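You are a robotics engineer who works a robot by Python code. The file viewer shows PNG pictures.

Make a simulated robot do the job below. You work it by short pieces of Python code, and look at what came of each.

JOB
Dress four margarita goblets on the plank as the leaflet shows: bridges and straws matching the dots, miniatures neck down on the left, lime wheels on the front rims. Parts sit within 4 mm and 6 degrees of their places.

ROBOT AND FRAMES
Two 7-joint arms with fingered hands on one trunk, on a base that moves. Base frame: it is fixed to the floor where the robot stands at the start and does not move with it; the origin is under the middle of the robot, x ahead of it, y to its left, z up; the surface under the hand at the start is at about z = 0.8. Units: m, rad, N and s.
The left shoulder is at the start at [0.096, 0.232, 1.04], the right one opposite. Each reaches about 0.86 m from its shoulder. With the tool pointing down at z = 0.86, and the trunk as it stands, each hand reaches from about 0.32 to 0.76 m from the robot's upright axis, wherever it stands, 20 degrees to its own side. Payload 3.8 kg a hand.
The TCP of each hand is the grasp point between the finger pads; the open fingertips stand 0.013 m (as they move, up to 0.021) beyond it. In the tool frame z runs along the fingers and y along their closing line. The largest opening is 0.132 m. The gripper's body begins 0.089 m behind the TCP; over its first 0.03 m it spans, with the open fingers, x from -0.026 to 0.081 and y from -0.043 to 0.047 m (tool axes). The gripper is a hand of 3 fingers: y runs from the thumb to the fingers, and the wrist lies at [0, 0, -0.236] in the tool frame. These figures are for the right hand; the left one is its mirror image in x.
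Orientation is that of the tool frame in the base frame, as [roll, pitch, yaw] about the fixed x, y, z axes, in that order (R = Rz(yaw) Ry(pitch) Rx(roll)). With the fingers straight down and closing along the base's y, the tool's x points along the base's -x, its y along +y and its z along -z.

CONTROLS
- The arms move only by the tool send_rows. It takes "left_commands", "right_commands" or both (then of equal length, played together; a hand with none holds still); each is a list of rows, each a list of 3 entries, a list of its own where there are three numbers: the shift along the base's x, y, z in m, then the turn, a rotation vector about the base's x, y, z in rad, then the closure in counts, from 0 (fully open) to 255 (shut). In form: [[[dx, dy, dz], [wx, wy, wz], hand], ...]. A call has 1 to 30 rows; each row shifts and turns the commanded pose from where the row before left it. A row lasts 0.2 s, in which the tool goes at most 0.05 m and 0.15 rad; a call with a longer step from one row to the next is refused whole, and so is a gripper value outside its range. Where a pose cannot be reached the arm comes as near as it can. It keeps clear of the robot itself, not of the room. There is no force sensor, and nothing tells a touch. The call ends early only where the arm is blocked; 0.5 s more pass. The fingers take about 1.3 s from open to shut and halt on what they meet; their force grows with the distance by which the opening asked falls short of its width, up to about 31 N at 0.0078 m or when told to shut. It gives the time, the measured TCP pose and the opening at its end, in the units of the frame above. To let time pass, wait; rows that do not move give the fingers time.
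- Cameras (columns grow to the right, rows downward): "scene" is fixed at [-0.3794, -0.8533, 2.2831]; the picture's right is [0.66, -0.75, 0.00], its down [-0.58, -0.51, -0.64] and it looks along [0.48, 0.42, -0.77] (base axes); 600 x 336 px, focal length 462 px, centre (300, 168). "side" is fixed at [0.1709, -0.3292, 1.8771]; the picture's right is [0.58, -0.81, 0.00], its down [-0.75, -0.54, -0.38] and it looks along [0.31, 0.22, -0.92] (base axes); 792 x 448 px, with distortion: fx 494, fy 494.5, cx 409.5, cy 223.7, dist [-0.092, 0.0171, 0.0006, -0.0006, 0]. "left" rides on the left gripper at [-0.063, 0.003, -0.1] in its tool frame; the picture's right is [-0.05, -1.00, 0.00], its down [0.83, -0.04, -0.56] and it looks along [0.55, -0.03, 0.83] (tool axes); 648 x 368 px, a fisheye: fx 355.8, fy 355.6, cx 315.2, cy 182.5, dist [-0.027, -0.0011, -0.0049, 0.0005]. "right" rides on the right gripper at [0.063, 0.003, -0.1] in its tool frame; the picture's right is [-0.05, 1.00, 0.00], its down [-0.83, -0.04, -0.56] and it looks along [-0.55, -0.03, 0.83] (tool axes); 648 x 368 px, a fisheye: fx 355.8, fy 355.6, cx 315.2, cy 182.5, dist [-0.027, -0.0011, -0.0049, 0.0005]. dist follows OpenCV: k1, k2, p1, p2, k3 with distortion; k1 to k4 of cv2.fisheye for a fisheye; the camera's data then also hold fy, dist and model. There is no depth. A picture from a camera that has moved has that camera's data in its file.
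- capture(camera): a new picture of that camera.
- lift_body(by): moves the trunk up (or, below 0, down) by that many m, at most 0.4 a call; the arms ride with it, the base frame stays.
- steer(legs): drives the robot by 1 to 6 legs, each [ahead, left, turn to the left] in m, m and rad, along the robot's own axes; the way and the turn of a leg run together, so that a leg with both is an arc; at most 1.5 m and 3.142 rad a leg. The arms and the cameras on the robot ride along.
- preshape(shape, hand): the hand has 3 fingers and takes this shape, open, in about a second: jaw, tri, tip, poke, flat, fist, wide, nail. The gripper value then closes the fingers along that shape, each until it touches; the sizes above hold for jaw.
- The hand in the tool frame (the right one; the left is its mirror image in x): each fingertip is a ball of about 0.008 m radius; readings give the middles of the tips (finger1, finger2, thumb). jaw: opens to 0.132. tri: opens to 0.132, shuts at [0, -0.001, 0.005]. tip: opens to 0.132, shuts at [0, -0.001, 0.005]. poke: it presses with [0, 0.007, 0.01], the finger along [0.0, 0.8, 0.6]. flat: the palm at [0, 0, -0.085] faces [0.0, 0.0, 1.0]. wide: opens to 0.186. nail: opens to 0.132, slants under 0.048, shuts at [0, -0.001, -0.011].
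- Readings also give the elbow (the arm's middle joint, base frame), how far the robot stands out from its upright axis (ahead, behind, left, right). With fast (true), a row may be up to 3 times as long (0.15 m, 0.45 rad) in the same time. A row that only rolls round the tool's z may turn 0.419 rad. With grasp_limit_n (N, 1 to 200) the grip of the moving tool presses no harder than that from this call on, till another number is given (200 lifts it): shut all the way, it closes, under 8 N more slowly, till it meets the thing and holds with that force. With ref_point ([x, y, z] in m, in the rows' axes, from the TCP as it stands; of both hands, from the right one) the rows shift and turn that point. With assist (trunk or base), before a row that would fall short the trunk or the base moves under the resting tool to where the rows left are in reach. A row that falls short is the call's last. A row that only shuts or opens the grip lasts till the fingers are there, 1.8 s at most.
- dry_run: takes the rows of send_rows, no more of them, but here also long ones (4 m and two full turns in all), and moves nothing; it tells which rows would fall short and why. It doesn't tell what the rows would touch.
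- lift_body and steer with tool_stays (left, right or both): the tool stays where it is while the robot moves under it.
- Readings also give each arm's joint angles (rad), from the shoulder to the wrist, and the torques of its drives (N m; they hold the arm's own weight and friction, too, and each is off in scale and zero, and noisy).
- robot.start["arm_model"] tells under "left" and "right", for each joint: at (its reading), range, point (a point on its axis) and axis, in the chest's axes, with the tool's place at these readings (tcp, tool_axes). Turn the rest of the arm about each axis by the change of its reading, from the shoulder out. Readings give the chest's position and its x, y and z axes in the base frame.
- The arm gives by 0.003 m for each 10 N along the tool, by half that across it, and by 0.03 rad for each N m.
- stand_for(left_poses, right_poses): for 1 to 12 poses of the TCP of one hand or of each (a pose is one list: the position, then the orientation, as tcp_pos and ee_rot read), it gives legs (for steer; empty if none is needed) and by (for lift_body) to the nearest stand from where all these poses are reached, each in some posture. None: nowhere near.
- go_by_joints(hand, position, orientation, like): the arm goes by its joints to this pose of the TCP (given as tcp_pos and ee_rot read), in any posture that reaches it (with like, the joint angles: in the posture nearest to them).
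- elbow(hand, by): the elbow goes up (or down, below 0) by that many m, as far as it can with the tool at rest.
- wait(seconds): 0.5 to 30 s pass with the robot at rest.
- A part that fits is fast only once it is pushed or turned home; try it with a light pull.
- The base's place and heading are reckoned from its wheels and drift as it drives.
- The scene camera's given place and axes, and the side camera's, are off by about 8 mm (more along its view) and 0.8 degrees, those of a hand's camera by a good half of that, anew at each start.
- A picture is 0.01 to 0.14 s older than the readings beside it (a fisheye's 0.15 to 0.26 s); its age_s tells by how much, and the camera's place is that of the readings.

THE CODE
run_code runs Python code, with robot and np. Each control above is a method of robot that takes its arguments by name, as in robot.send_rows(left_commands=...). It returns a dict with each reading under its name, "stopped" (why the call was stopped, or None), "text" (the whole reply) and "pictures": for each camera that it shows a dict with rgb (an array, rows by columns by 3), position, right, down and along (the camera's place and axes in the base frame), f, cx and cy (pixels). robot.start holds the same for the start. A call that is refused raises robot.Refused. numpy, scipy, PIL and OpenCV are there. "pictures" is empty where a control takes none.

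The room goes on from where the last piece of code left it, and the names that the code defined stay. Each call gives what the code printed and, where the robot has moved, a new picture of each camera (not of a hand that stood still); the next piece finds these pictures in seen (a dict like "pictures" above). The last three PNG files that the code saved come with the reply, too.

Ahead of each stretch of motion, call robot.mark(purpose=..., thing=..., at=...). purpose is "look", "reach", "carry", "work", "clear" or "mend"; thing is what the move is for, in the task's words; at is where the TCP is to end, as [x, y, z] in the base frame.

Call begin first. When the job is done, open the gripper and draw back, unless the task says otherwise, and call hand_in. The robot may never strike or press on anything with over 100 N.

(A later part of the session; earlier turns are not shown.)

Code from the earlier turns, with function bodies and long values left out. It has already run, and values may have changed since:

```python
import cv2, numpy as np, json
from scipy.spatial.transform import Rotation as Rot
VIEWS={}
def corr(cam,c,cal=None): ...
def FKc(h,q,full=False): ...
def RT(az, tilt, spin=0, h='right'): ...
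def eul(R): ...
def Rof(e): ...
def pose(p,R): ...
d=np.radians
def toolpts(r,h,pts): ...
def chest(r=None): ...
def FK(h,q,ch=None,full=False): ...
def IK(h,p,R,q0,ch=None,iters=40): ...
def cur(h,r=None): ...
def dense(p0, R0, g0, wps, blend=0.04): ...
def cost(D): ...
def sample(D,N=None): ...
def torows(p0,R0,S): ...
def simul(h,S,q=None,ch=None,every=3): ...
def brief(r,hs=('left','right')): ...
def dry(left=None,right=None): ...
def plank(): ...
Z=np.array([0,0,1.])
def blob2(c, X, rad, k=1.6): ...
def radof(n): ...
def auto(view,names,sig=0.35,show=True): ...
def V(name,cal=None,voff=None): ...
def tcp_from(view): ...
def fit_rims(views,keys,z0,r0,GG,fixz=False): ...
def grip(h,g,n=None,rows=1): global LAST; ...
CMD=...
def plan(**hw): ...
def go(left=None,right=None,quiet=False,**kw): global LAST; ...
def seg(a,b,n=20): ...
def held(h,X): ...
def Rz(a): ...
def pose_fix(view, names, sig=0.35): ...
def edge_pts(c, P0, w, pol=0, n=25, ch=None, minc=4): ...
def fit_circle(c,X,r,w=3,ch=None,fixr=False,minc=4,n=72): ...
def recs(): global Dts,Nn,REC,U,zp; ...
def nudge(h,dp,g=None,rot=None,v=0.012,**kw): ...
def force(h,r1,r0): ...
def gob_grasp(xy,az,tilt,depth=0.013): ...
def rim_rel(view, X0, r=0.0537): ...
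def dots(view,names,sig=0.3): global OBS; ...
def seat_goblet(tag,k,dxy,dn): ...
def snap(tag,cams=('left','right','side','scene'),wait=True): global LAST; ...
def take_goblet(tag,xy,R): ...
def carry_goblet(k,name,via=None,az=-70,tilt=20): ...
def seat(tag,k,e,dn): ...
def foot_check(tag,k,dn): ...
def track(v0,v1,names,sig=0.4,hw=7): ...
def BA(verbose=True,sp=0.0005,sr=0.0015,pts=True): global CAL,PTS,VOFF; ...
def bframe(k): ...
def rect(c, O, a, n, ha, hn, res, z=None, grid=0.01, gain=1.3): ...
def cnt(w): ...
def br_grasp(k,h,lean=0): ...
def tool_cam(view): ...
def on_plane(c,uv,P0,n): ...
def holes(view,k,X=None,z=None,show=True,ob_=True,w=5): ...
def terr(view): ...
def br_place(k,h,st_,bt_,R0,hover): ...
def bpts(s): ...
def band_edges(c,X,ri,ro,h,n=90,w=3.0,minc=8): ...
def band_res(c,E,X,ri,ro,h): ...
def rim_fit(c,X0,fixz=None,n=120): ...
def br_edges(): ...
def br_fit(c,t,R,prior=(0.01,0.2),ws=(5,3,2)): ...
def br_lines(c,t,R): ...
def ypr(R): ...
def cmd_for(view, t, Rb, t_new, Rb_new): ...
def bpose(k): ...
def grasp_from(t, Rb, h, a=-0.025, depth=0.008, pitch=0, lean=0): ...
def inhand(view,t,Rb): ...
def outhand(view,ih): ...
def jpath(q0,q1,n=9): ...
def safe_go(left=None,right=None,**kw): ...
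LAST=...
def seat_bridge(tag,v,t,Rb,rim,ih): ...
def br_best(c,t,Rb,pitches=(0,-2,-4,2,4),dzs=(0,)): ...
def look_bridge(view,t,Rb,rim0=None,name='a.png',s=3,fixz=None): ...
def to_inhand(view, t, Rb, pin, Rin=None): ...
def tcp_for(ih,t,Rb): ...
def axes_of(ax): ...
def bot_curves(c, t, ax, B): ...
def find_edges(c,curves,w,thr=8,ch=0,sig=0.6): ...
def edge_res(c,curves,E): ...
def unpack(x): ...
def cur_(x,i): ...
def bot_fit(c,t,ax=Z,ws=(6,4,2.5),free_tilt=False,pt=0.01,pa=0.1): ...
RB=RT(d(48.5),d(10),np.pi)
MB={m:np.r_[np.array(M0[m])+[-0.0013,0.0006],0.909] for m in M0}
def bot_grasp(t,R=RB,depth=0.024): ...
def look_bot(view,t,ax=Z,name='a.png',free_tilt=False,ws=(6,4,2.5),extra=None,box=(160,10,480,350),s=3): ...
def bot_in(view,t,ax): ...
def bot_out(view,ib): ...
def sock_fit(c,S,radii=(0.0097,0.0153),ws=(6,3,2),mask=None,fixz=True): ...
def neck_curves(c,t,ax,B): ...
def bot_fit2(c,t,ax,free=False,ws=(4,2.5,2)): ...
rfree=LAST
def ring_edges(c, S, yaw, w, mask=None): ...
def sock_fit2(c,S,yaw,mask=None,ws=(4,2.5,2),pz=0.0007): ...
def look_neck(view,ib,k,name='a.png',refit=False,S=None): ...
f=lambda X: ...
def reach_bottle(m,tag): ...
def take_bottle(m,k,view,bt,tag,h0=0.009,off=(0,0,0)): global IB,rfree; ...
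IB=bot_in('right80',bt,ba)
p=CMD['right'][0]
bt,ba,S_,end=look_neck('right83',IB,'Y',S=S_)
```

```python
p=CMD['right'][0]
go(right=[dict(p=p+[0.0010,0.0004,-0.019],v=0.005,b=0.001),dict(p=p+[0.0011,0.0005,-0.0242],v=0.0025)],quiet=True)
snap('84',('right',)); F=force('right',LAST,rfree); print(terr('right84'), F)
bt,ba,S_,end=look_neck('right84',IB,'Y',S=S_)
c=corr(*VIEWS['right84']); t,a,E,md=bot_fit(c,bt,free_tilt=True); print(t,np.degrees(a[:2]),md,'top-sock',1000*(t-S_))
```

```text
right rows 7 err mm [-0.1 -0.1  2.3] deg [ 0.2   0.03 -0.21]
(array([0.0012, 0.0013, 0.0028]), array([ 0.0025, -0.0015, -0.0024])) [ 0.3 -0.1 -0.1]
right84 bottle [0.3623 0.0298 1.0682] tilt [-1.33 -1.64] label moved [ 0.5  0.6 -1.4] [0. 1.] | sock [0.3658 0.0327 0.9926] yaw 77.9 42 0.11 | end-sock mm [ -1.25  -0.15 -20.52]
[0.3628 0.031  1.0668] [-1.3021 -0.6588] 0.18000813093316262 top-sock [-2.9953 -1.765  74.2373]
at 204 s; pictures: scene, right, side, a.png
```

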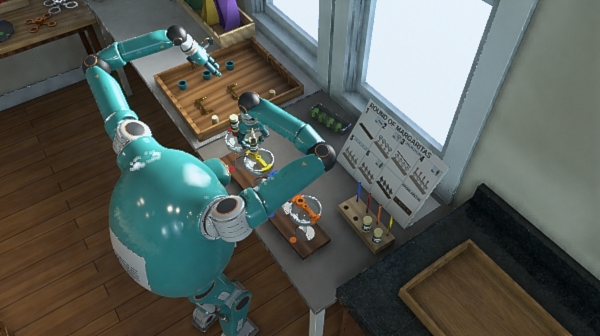

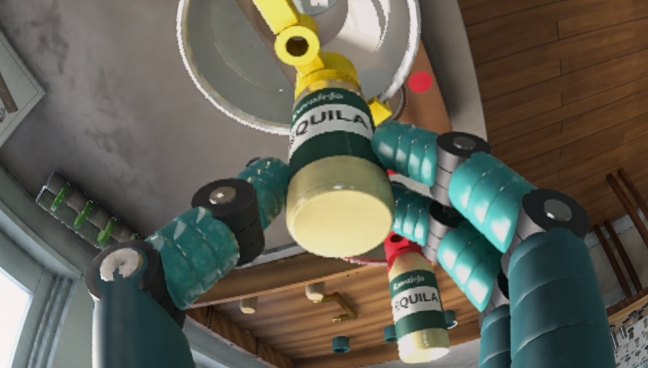

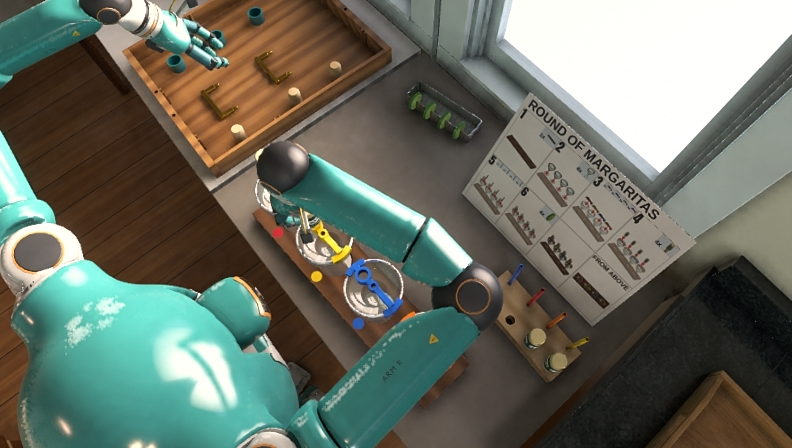

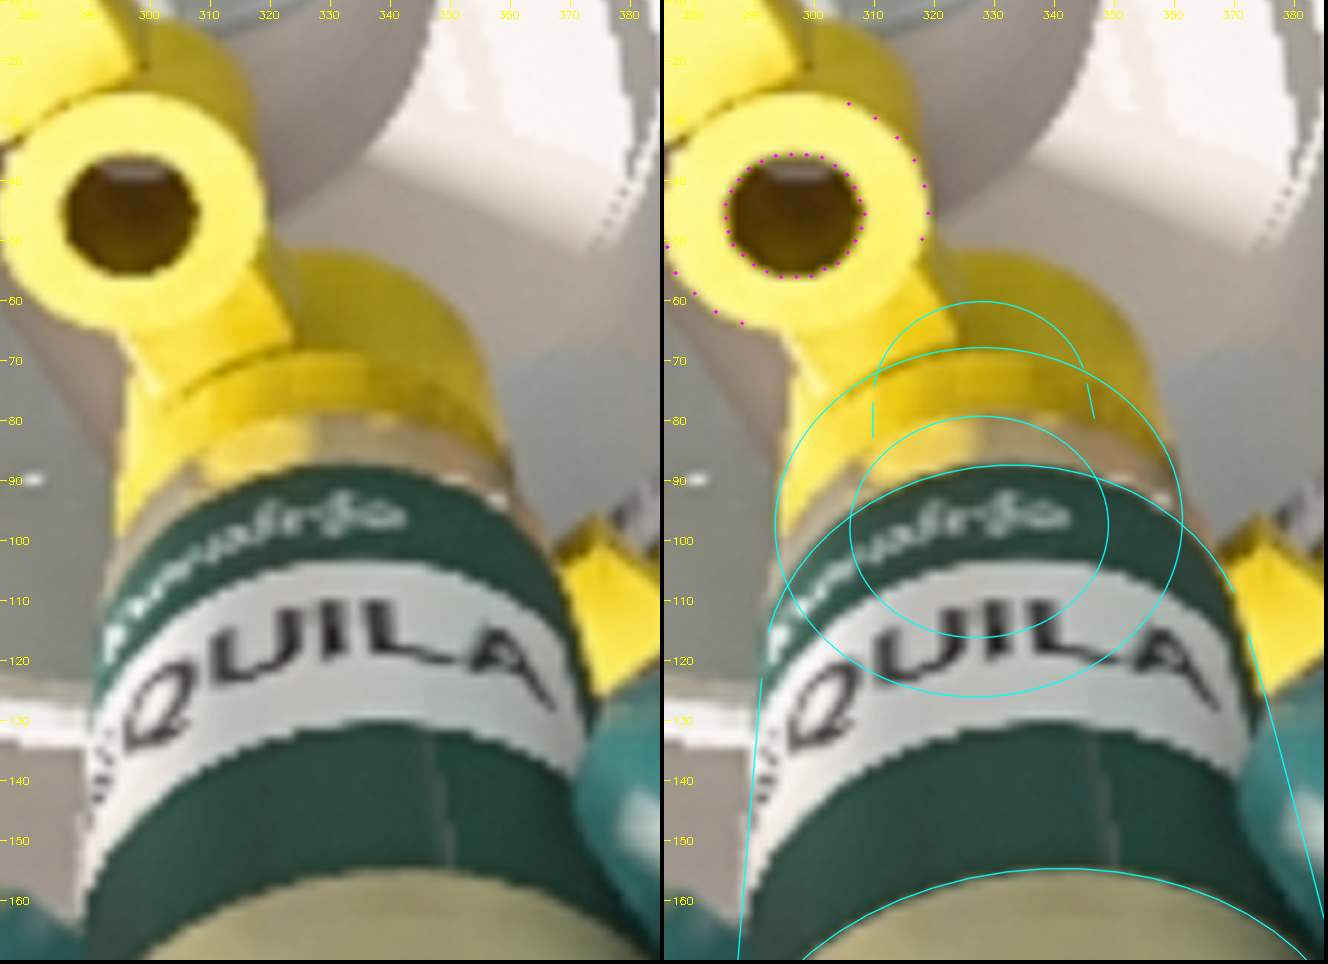

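```python
nudge('right',[0.0006,0.0002,-0.0023],v=0.002,quiet=True)
snap('85',('right',)); F=force('right',LAST,rfree); print(terr('right85'), F)
c=corr(*VIEWS['right85']); t,a,E,md=bot_fit(c,t,free_tilt=True); print(t,np.degrees(a[:2]),md)
if F[2]>1.5:
    robot.mark(purpose='clear',thing='miniature 2',at=list(CMD['right'][0]+0.06*Z))
    grip('right',cnt(0.044)); snap('86',('right',),wait=False)
    c=corr(*VIEWS['right86']); t,a,E,md=bot_fit(c,t,free_tilt=True); print(t,np.degrees(a[:2]),md)
    look_neck('right86',bot_in('right86',t,a),'Y',S=S_)
```

```text
right rows 2 err mm [0.7 0.4 2.7] deg [ 0.35 -0.15 -0.28]
(array([ 0.001 , -0.0001,  0.003 ]), array([ 0.0031, -0.0004, -0.0039])) [0.  0.3 4.5]
[0.3632 0.0297 1.0654] [-1.1357 -0.8066] 0.1717252247807352
t 205.9 stopped None chest [-0.0116, 0.0, 1.1776] base [-0.0019, 0.0017, -0.0]
right [0.3635, 0.0279, 1.046] [3.141, 0.174, -2.211] open 0.0438 tips [[0.0128, 0.0302, 0.0042], [-0.0128, 0.0304, 0.0042], [0.0002, -0.0309, 0.0031]] 
   q [1.717, 0.649, -1.084, 1.965, -1.532, 1.595, 2.327] tq [14.85, 3.67, 6.17, -0.58, -0.09, -0.07, 0.0] elb [0.3477, -0.2991, 1.2298]
[0.361  0.03   1.0666] [-1.0223 -1.33  ] 0.14243652308728658
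right86 bottle [0.361  0.03   1.0666] tilt [-1.02 -1.33] label moved [ 0.  0. -0.] [ 0. -0.] | sock [0.3636 0.0333 0.9921] yaw 77.9 42 0.17 | end-sock mm [ -0.94  -1.05 -21.74]
at 206 s; pictures: scene, right, side, a.png
```

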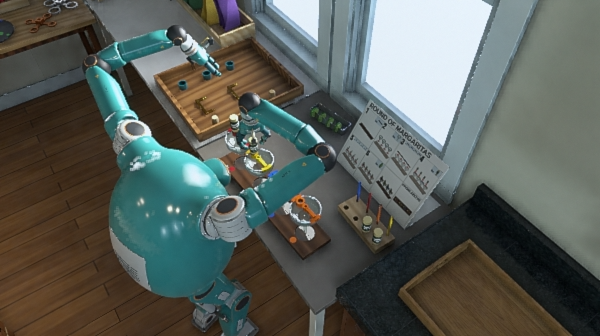

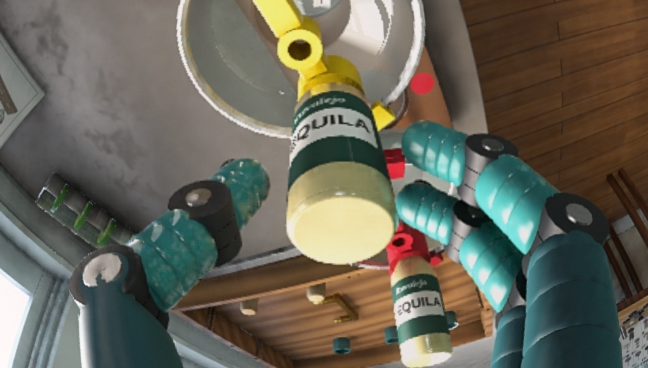

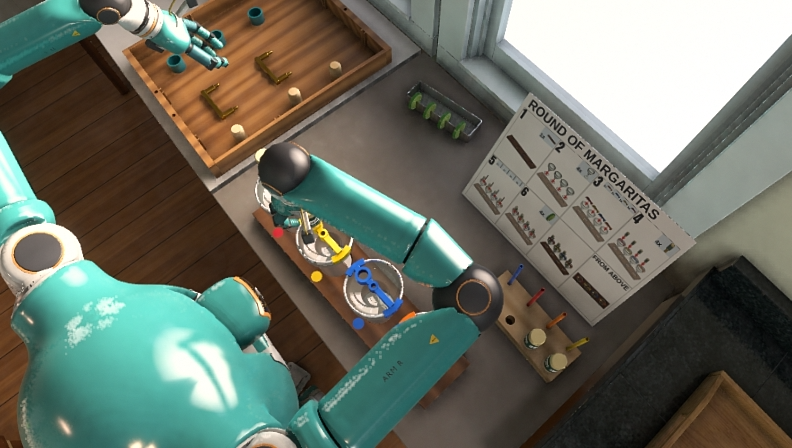

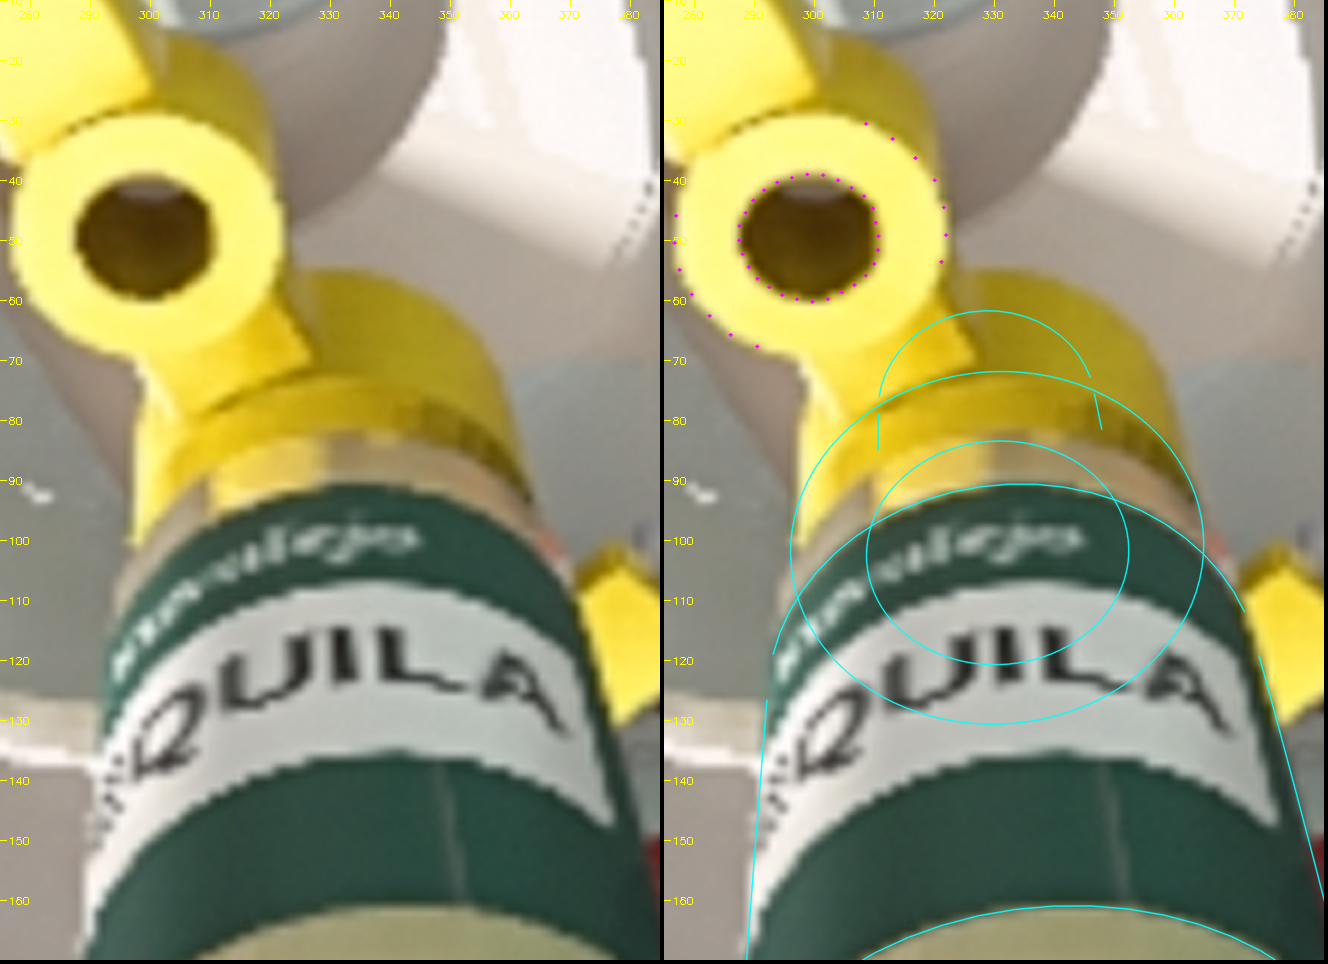

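```python
bt,ba=reach_bottle('m3','87')
```

```text
right rows 19 err mm [0.8 0.5 0.4] deg [-0.06  0.32  0.21]
t 210.1 stopped None chest [-0.0121, -0.0004, 1.1771] base [-0.0019, 0.0017, -0.0]
right [0.4511, -0.4387, 0.8913] [3.138, 0.17, -2.292] open 0.0437 tips [[0.0128, 0.0302, 0.0042], [-0.0128, 0.0304, 0.0042], [0.0002, -0.0312, 0.0038]] 
   q [0.929, 1.536, -0.946, 1.655, -1.449, 1.197, 1.047] tq [9.86, 11.37, 6.33, 0.17, -0.03, -0.17, 0.04] elb [0.1417, -0.5423, 1.1892]
(array([0.0006, 0.0007, 0.002 ]), array([-0.0008,  0.0049,  0.0034]))
right87 bottle [ 0.4512 -0.439   0.9109] tilt deg [-0.  0.] 76 0.13 | grip pt in tool [ 1.3 -0.5  5.9]
at 211 s; pictures: scene, right, side, a.png
```

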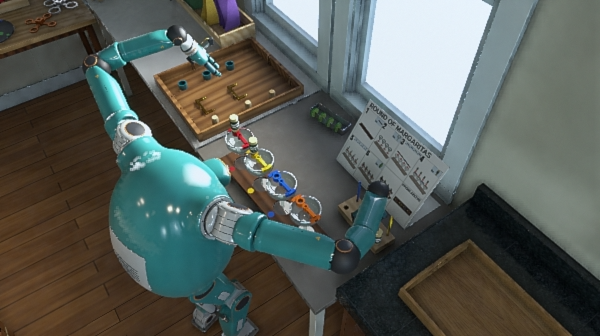

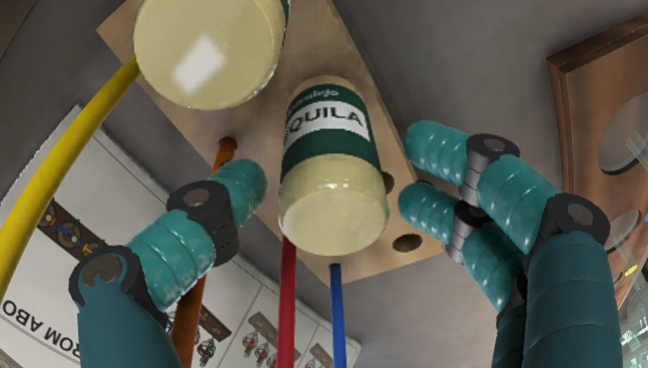

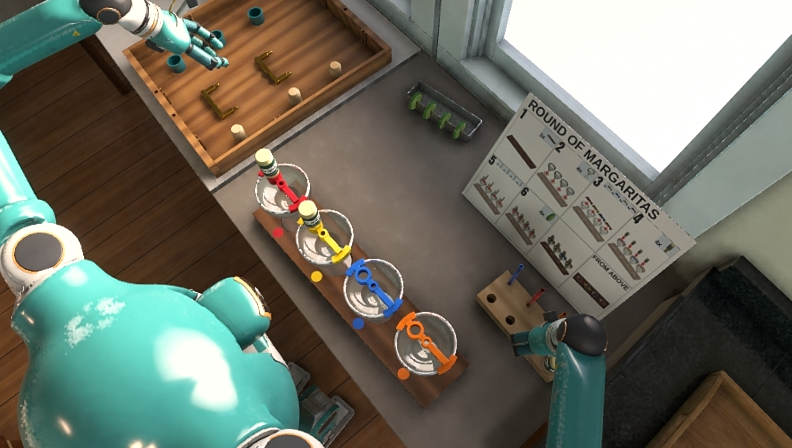

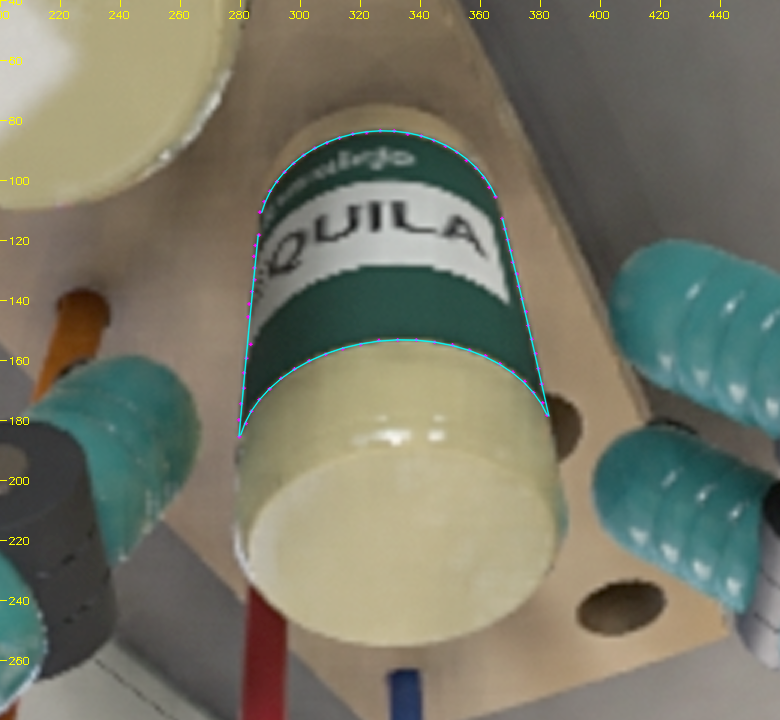

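```python
Rp=Rot.from_rotvec(np.cross(np.array([-0.022,-0.010,1]),Z)).as_matrix()@Rz(d(5))@RB
bt,ba,S_,end=take_bottle('m3','B','right87',bt,'88',h0=0.009,off=(-0.001,-0.001,0))
```

```text
right rows 1 err mm [ 1.8 -0.8  0.8] deg [-0.06  0.32  0.21]
t 212.3 stopped None chest [-0.0121, -0.0003, 1.1771] base [-0.0019, 0.0017, -0.0]
right [0.4531, -0.4417, 0.8915] [3.138, 0.17, -2.292] open 0.0254 tips [[0.0118, 0.0201, 0.005], [-0.012, 0.0215, 0.0043], [-0.0005, -0.0204, 0.0034]] 
   q [0.93, 1.532, -0.946, 1.642, -1.447, 1.201, 1.038] tq [10.26, 10.9, 6.36, -0.12, 0.0, -0.12, 0.01] elb [0.1426, -0.5416, 1.1902]
right rows 16 err mm [-1.1 -0.5  0.3] deg [ 0.11 -0.1   0.1 ]
t 215.8 stopped None chest [-0.0117, -0.0004, 1.1768] base [-0.0019, 0.0017, -0.0]
right [0.3366, -0.1117, 1.0796] [3.13, 0.156, -2.208] open 0.0262 tips [[0.0122, 0.0207, 0.0047], [-0.0118, 0.0201, 0.0053], [-0.0005, -0.0204, 0.0034]] 
   q [1.611, 1.089, -0.904, 2.239, -1.319, 1.646, 2.185] tq [12.25, 4.42, 5.62, -1.27, -0.09, -0.2, -0.05] elb [0.2842, -0.432, 1.2418]
(array([ 0.0004, -0.0016,  0.0005]), array([ 0.0002, -0.0031, -0.    ]))
right88 bottle [ 0.3364 -0.1118  1.099 ] tilt [-0.37 -0.83] label moved [-0.2  0.2 -0.1] [ 0.3 -0.3] | sock [ 0.3399 -0.1084  0.9923] yaw 78.5 80 0.20 | end-sock mm [-2.85 -1.97 10.47]
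at 216 s; pictures: scene, right, side, a.png
```

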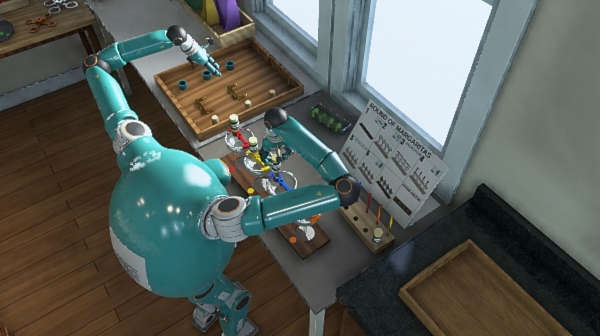

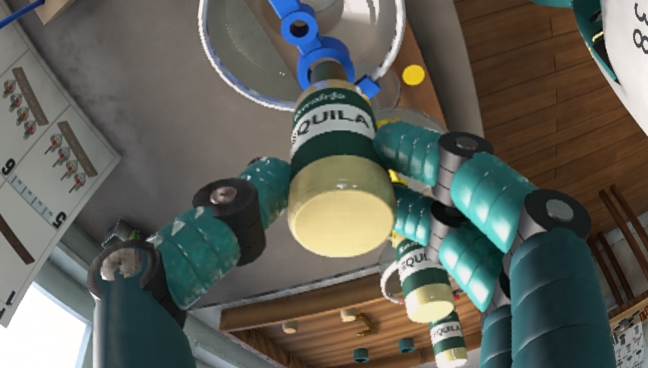

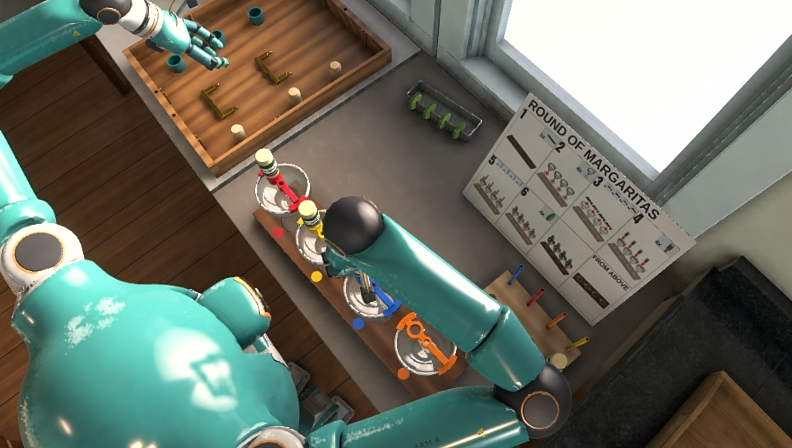

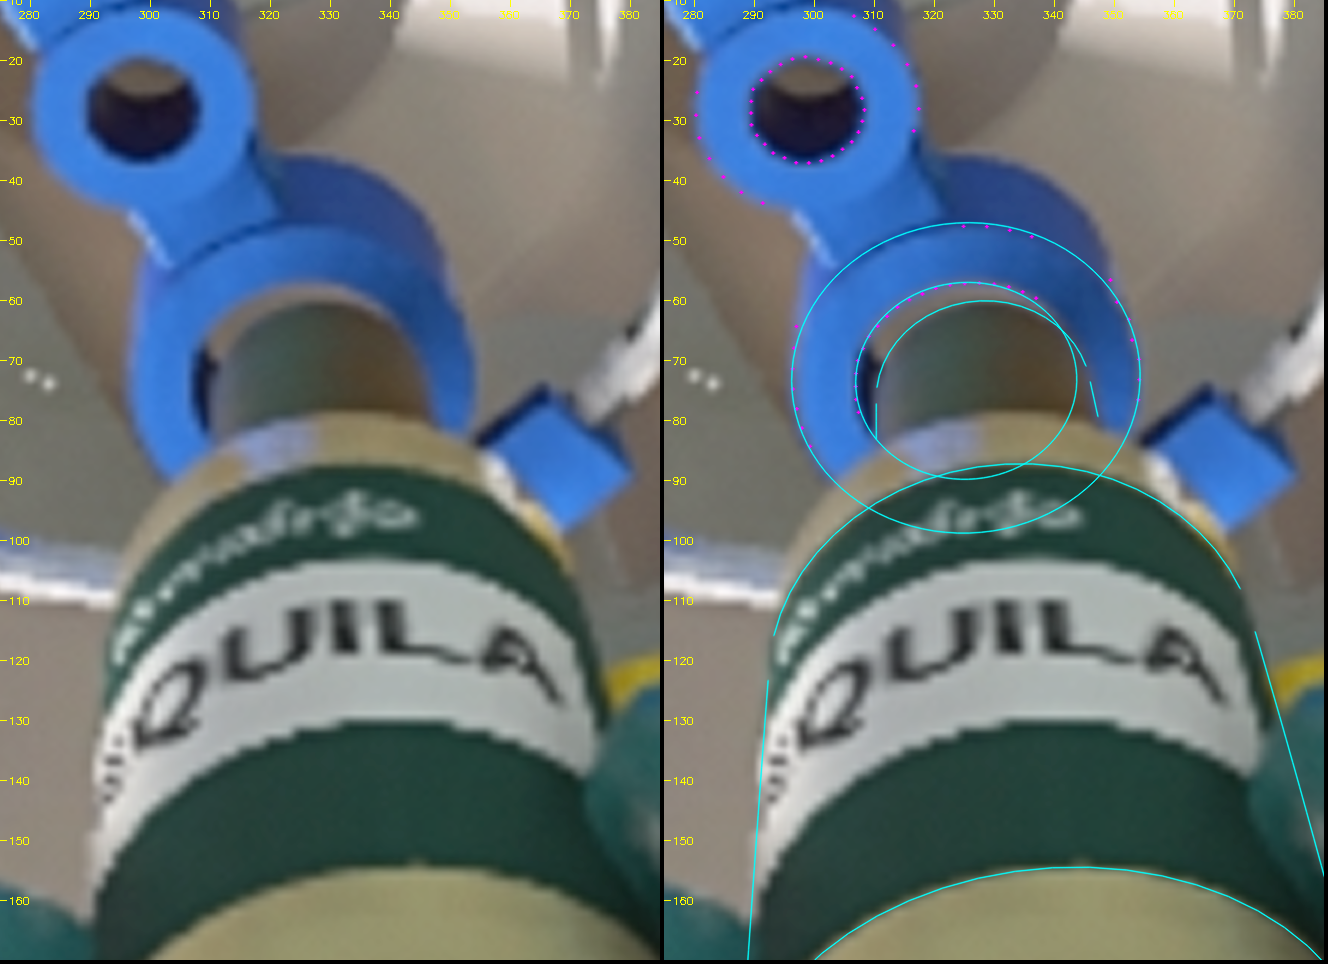

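```python
nudge('right',[0.0012,0.0019,-0.0045],v=0.0025,quiet=True)
snap('89',('right',)); print(terr('right89'), force('right',LAST,rfree))
bt,ba,S_,end=look_neck('right89',IB,'B',S=S_)
```

```text
right rows 3 err mm [0.8 0.7 0.9] deg [ 0.11 -0.1   0.1 ]
(array([ 0.0009, -0.0002,  0.0011]), array([ 0.0001, -0.001 ,  0.0005])) [ 0.2 -0.3  0.5]
right89 bottle [ 0.3381 -0.1085  1.0951] tilt [-0.25 -0.83] label moved [ 0.2  0.4 -0.7] [0.1 0.2] | sock [ 0.3391 -0.1069  0.9921] yaw 78.6 86 0.21 | end-sock mm [-0.5  -0.16  6.77]
at 218 s; pictures: scene, right, side, a.png
```

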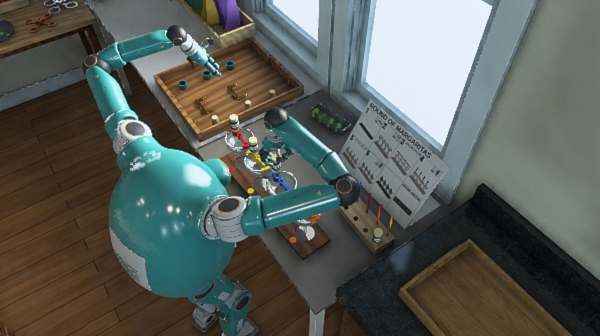

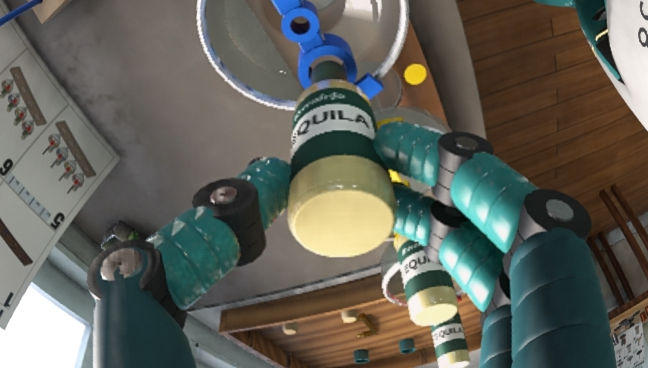

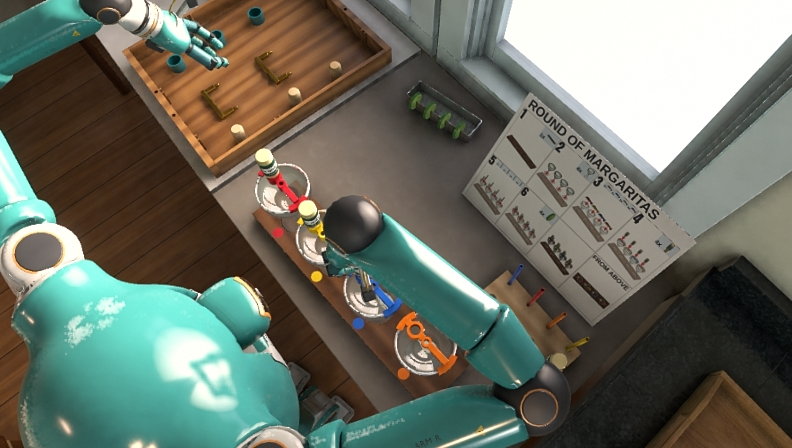

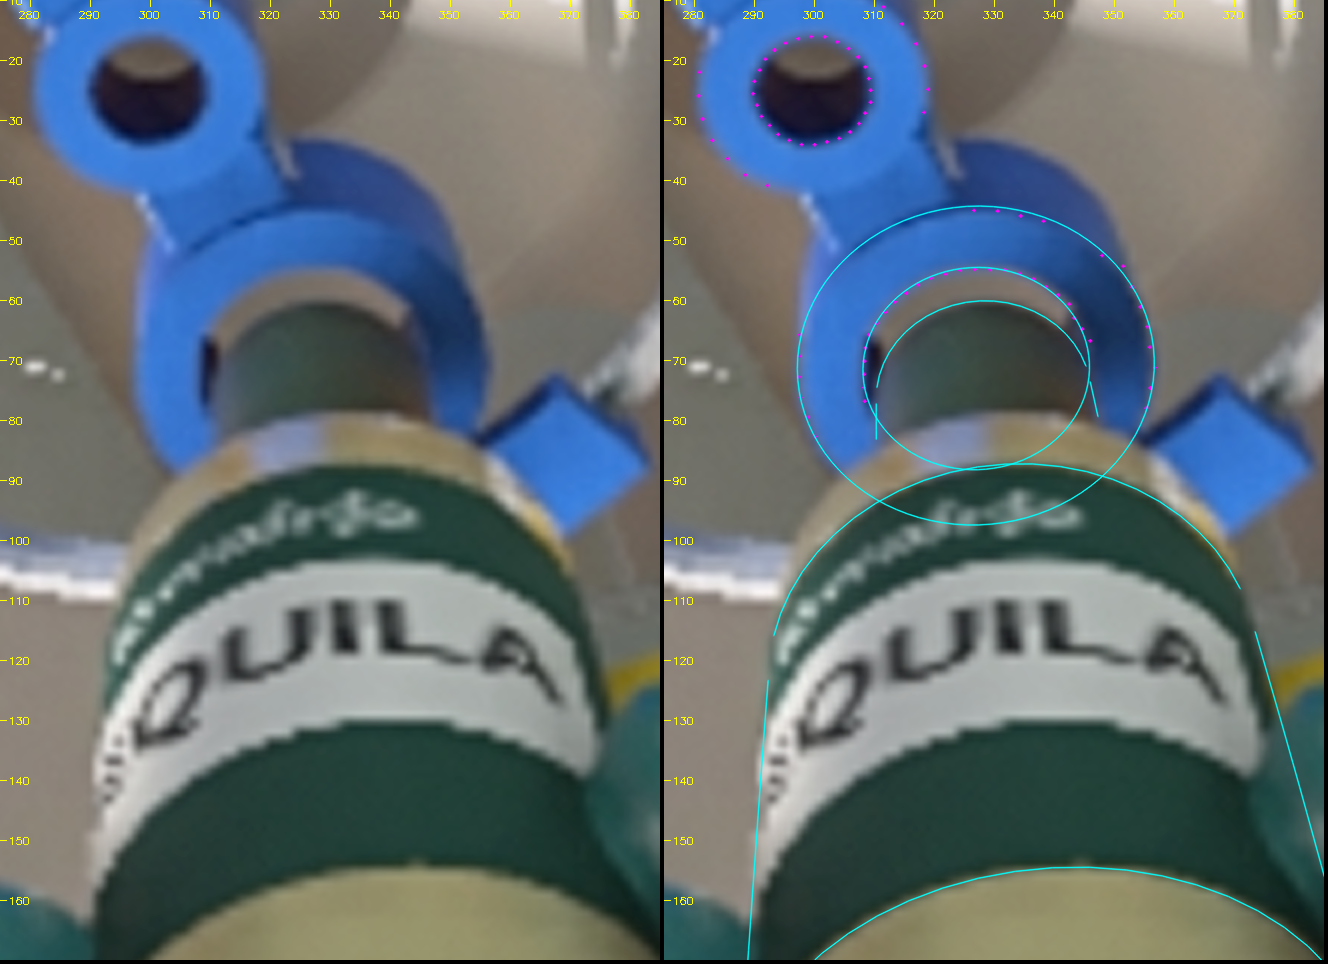

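```python
p=CMD['right'][0]
go(right=[dict(p=p+[0,-0.0006,-0.0012],v=0.001,b=0.0001),dict(p=p+[0,-0.0006,-0.0055],v=0.002)],quiet=True)
snap('90',('right',)); print(terr('right90'), force('right',LAST,rfree))
bt,ba,S_,end=look_neck('right90',IB,'B',S=S_)
```

```text
right rows 5 err mm [1.1 0.7 0.3] deg [ 0.11 -0.1   0.1 ]
(array([ 0.0017, -0.0009,  0.0019]), array([ 0.0001, -0.0023,  0.001 ])) [-0.2 -0.8  1.4]
right90 bottle [ 0.3389 -0.1097  1.0903] tilt [-0.32 -0.83] label moved [ 0.2  0.3 -0.7] [0.2 0.4] | sock [ 0.3403 -0.1074  0.9921] yaw 78.4 66 0.15 | end-sock mm [-0.81 -0.91  2.09]
at 219 s; pictures: scene, right, side, a.png
```

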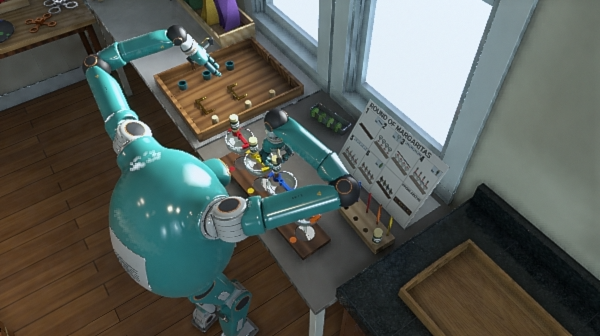

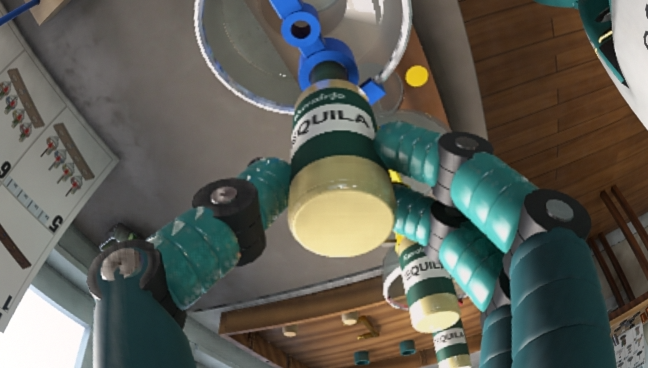

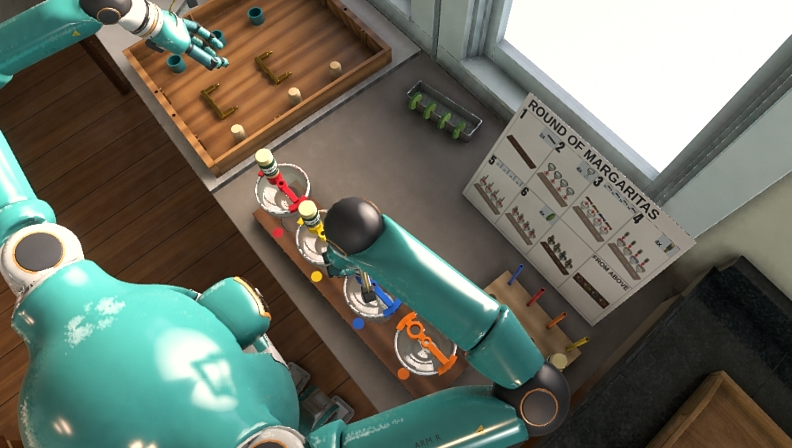

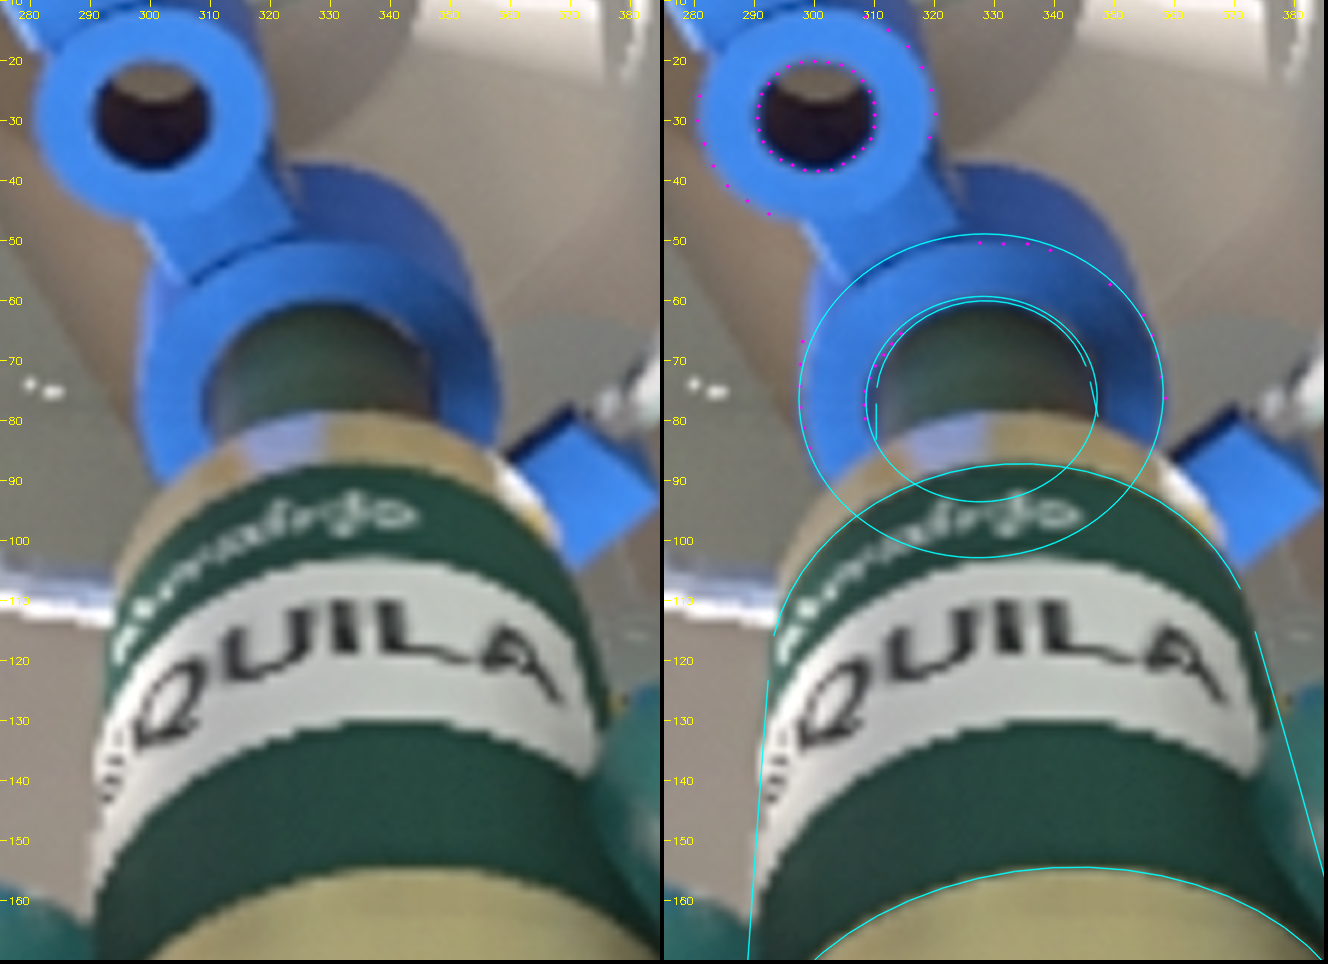

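```python
def seat_bottle(m,k,dz,dxy,tag,S):
    global bt,ba
    p=CMD['right'][0]; dxy=np.r_[dxy,0]
    go(right=[dict(p=p+0.9*dxy+(dz+0.006)*Z,v=0.005,b=0.001),dict(p=p+dxy+dz*Z,v=0.0025)],quiet=True)
    snap(tag,('right',)); F=force('right',LAST,rfree); print(terr('right'+tag),'F',F)
    t,a,S2,end=look_neck('right'+tag,IB,k,S=S); c=corr(*VIEWS['right'+tag]); t,a,E,md=bot_fit(c,t,a,free_tilt=True); print(t,np.degrees(a[:2]),md,'top-sock',1000*(t-S2))
    if F[2]>1.8 and (t-S2)[2]<0.076:
        robot.mark(purpose='clear',thing='miniature '+m[1],at=list(CMD['right'][0]+0.06*Z))
        grip('right',cnt(0.044)); snap(tag+'r',('right',),wait=False)
        c=corr(*VIEWS['right'+tag+'r']); t,a,E,md=bot_fit(c,t,free_tilt=True); print(t,np.degrees(a[:2]),md)
        look_neck('right'+tag+'r',bot_in('right'+tag+'r',t,a),k,S=S2)
    bt,ba=t,a
seat_bottle('m3','B',-0.0258,(0.0001,0.0003),'91',S_)
```

```text
right rows 8 err mm [1.7 0.3 3. ] deg [ 0.2  -0.17  0.1 ]
(array([0.0015, 0.0008, 0.0039]), array([ 0.0013, -0.003 ,  0.0001])) F [ 0.2 -0.2  4.8]
right91 bottle [ 0.3388 -0.1078  1.0666] tilt [-0.36 -0.9 ] label moved [ 0.1  0.3 -0.1] [0.7 0.6] | sock [ 0.3402 -0.105   0.9918] yaw 78.4 42 0.14 | end-sock mm [ -0.79  -1.26 -21.4 ]
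[ 0.3393 -0.1071  1.0665] [ 0.3315 -0.2486] 0.1689992613373932 top-sock [-0.9039 -2.0807 74.7084]
t 223.2 stopped None chest [-0.0118, -0.0003, 1.1768] base [-0.0019, 0.0017, -0.0]
right [0.3395, -0.1101, 1.0449] [3.13, 0.156, -2.208] open 0.0438 tips [[0.0112, 0.0297, 0.0048], [-0.0124, 0.0288, 0.0049], [-0.0001, -0.03, 0.0047]] 
   q [1.546, 1.072, -0.948, 2.265, -1.414, 1.604, 2.189] tq [12.3, 3.65, 5.29, -0.96, -0.07, -0.08, -0.01] elb [0.2844, -0.4322, 1.2243]
[ 0.3395 -0.1076  1.0678] [ 0.5435 -0.4813] 0.15488271160645717
right91r bottle [ 0.3395 -0.1076  1.0678] tilt [ 0.54 -0.48] label moved [-0. -0.  0.] [-0. -0.] | sock [ 0.3403 -0.1049  0.9921] yaw 78.4 42 0.13 | end-sock mm [ -1.75  -1.85 -20.47]
at 223 s; pictures: scene, right, side, a.png
```

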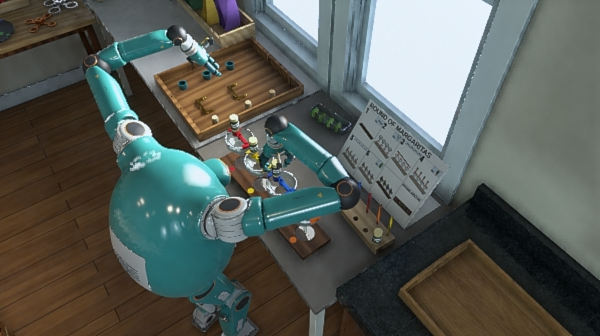

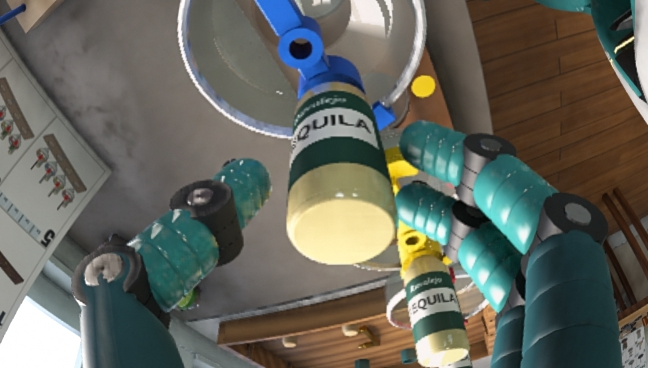

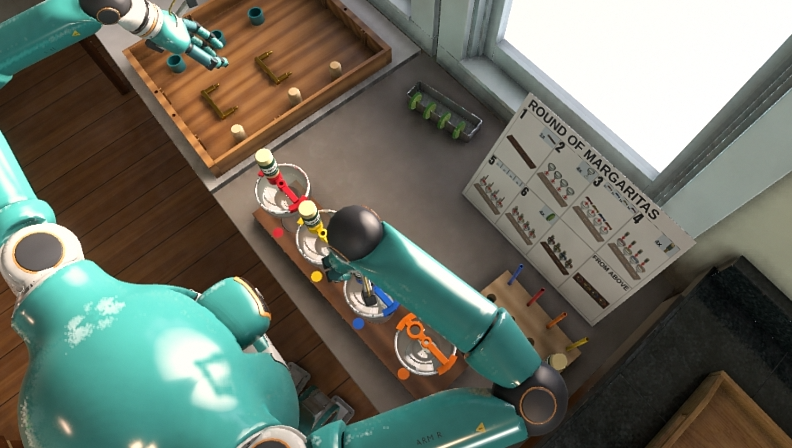

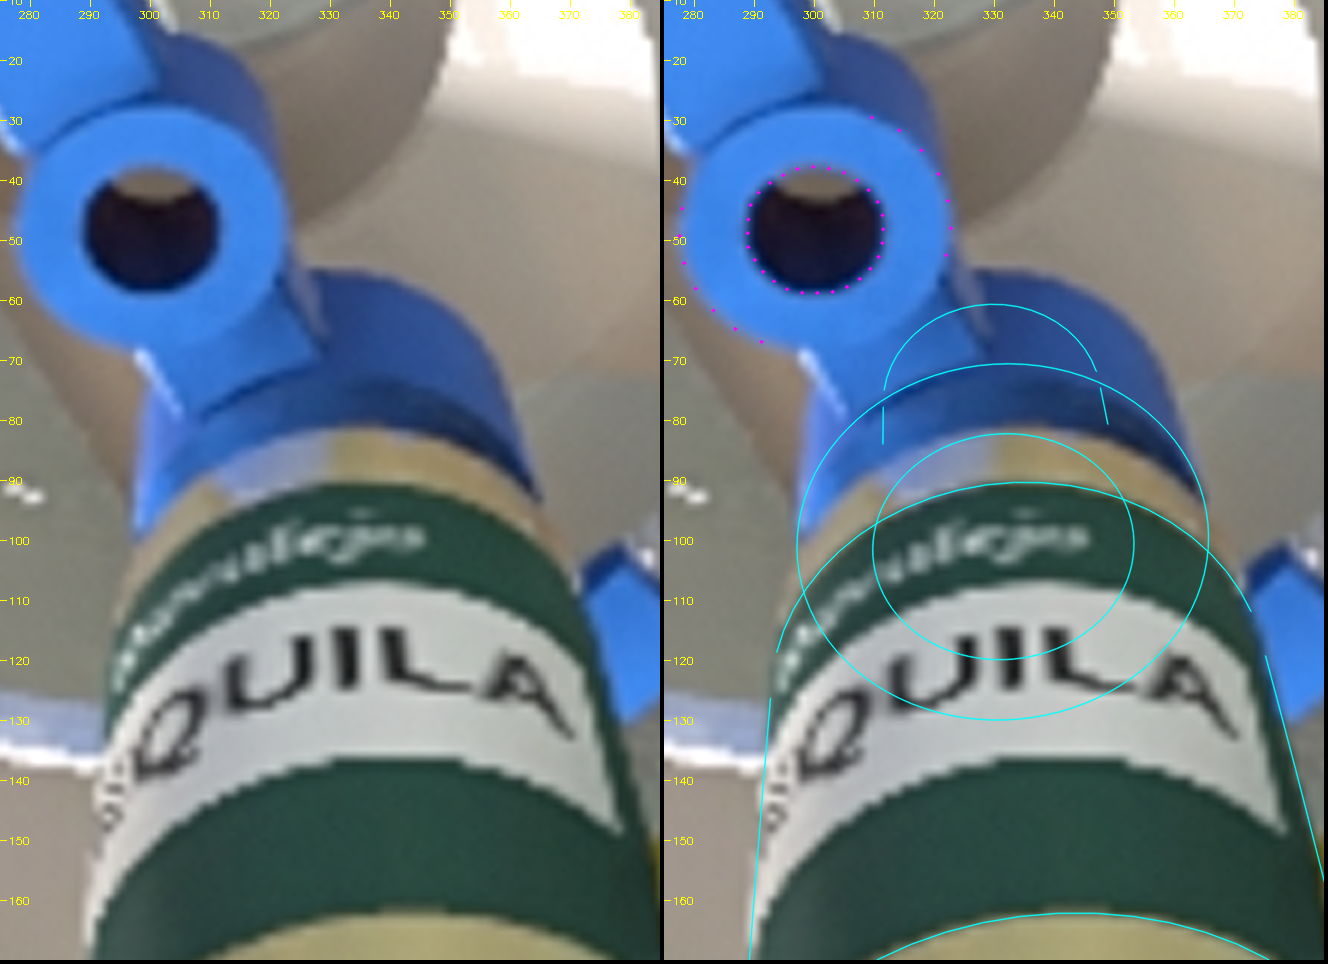

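```python
MB['m4']=MB['m4']+[0.0007,-0.0007,0]
bt,ba=reach_bottle('m4','92')
```

```text
right rows 18 err mm [ 0.7 -0.9  0.2] deg [-0.09  0.03  0.23]
t 227.2 stopped None chest [-0.0149, -0.0007, 1.1814] base [-0.0019, 0.0017, -0.0]
right [0.4347, -0.4982, 0.8911] [-3.141, 0.173, -2.291] open 0.0442 tips [[0.0112, 0.0297, 0.0048], [-0.0117, 0.0293, 0.0055], [0.0, -0.0304, 0.0043]] 
   q [0.88, 1.6, -0.984, 1.546, -1.353, 1.155, 0.853] tq [9.15, 12.22, 6.12, -0.11, 0.07, -0.14, 0.03] elb [0.1204, -0.5468, 1.2019]
(array([ 0.0007, -0.0005,  0.0002]), array([-0.0035,  0.0013,  0.0028]))
right92 bottle [ 0.4337 -0.4972  0.9091] tilt deg [-0. -0.] 76 0.14 | grip pt in tool [1.3 1.1 5.9]
at 228 s; pictures: scene, right, side, a.png
```

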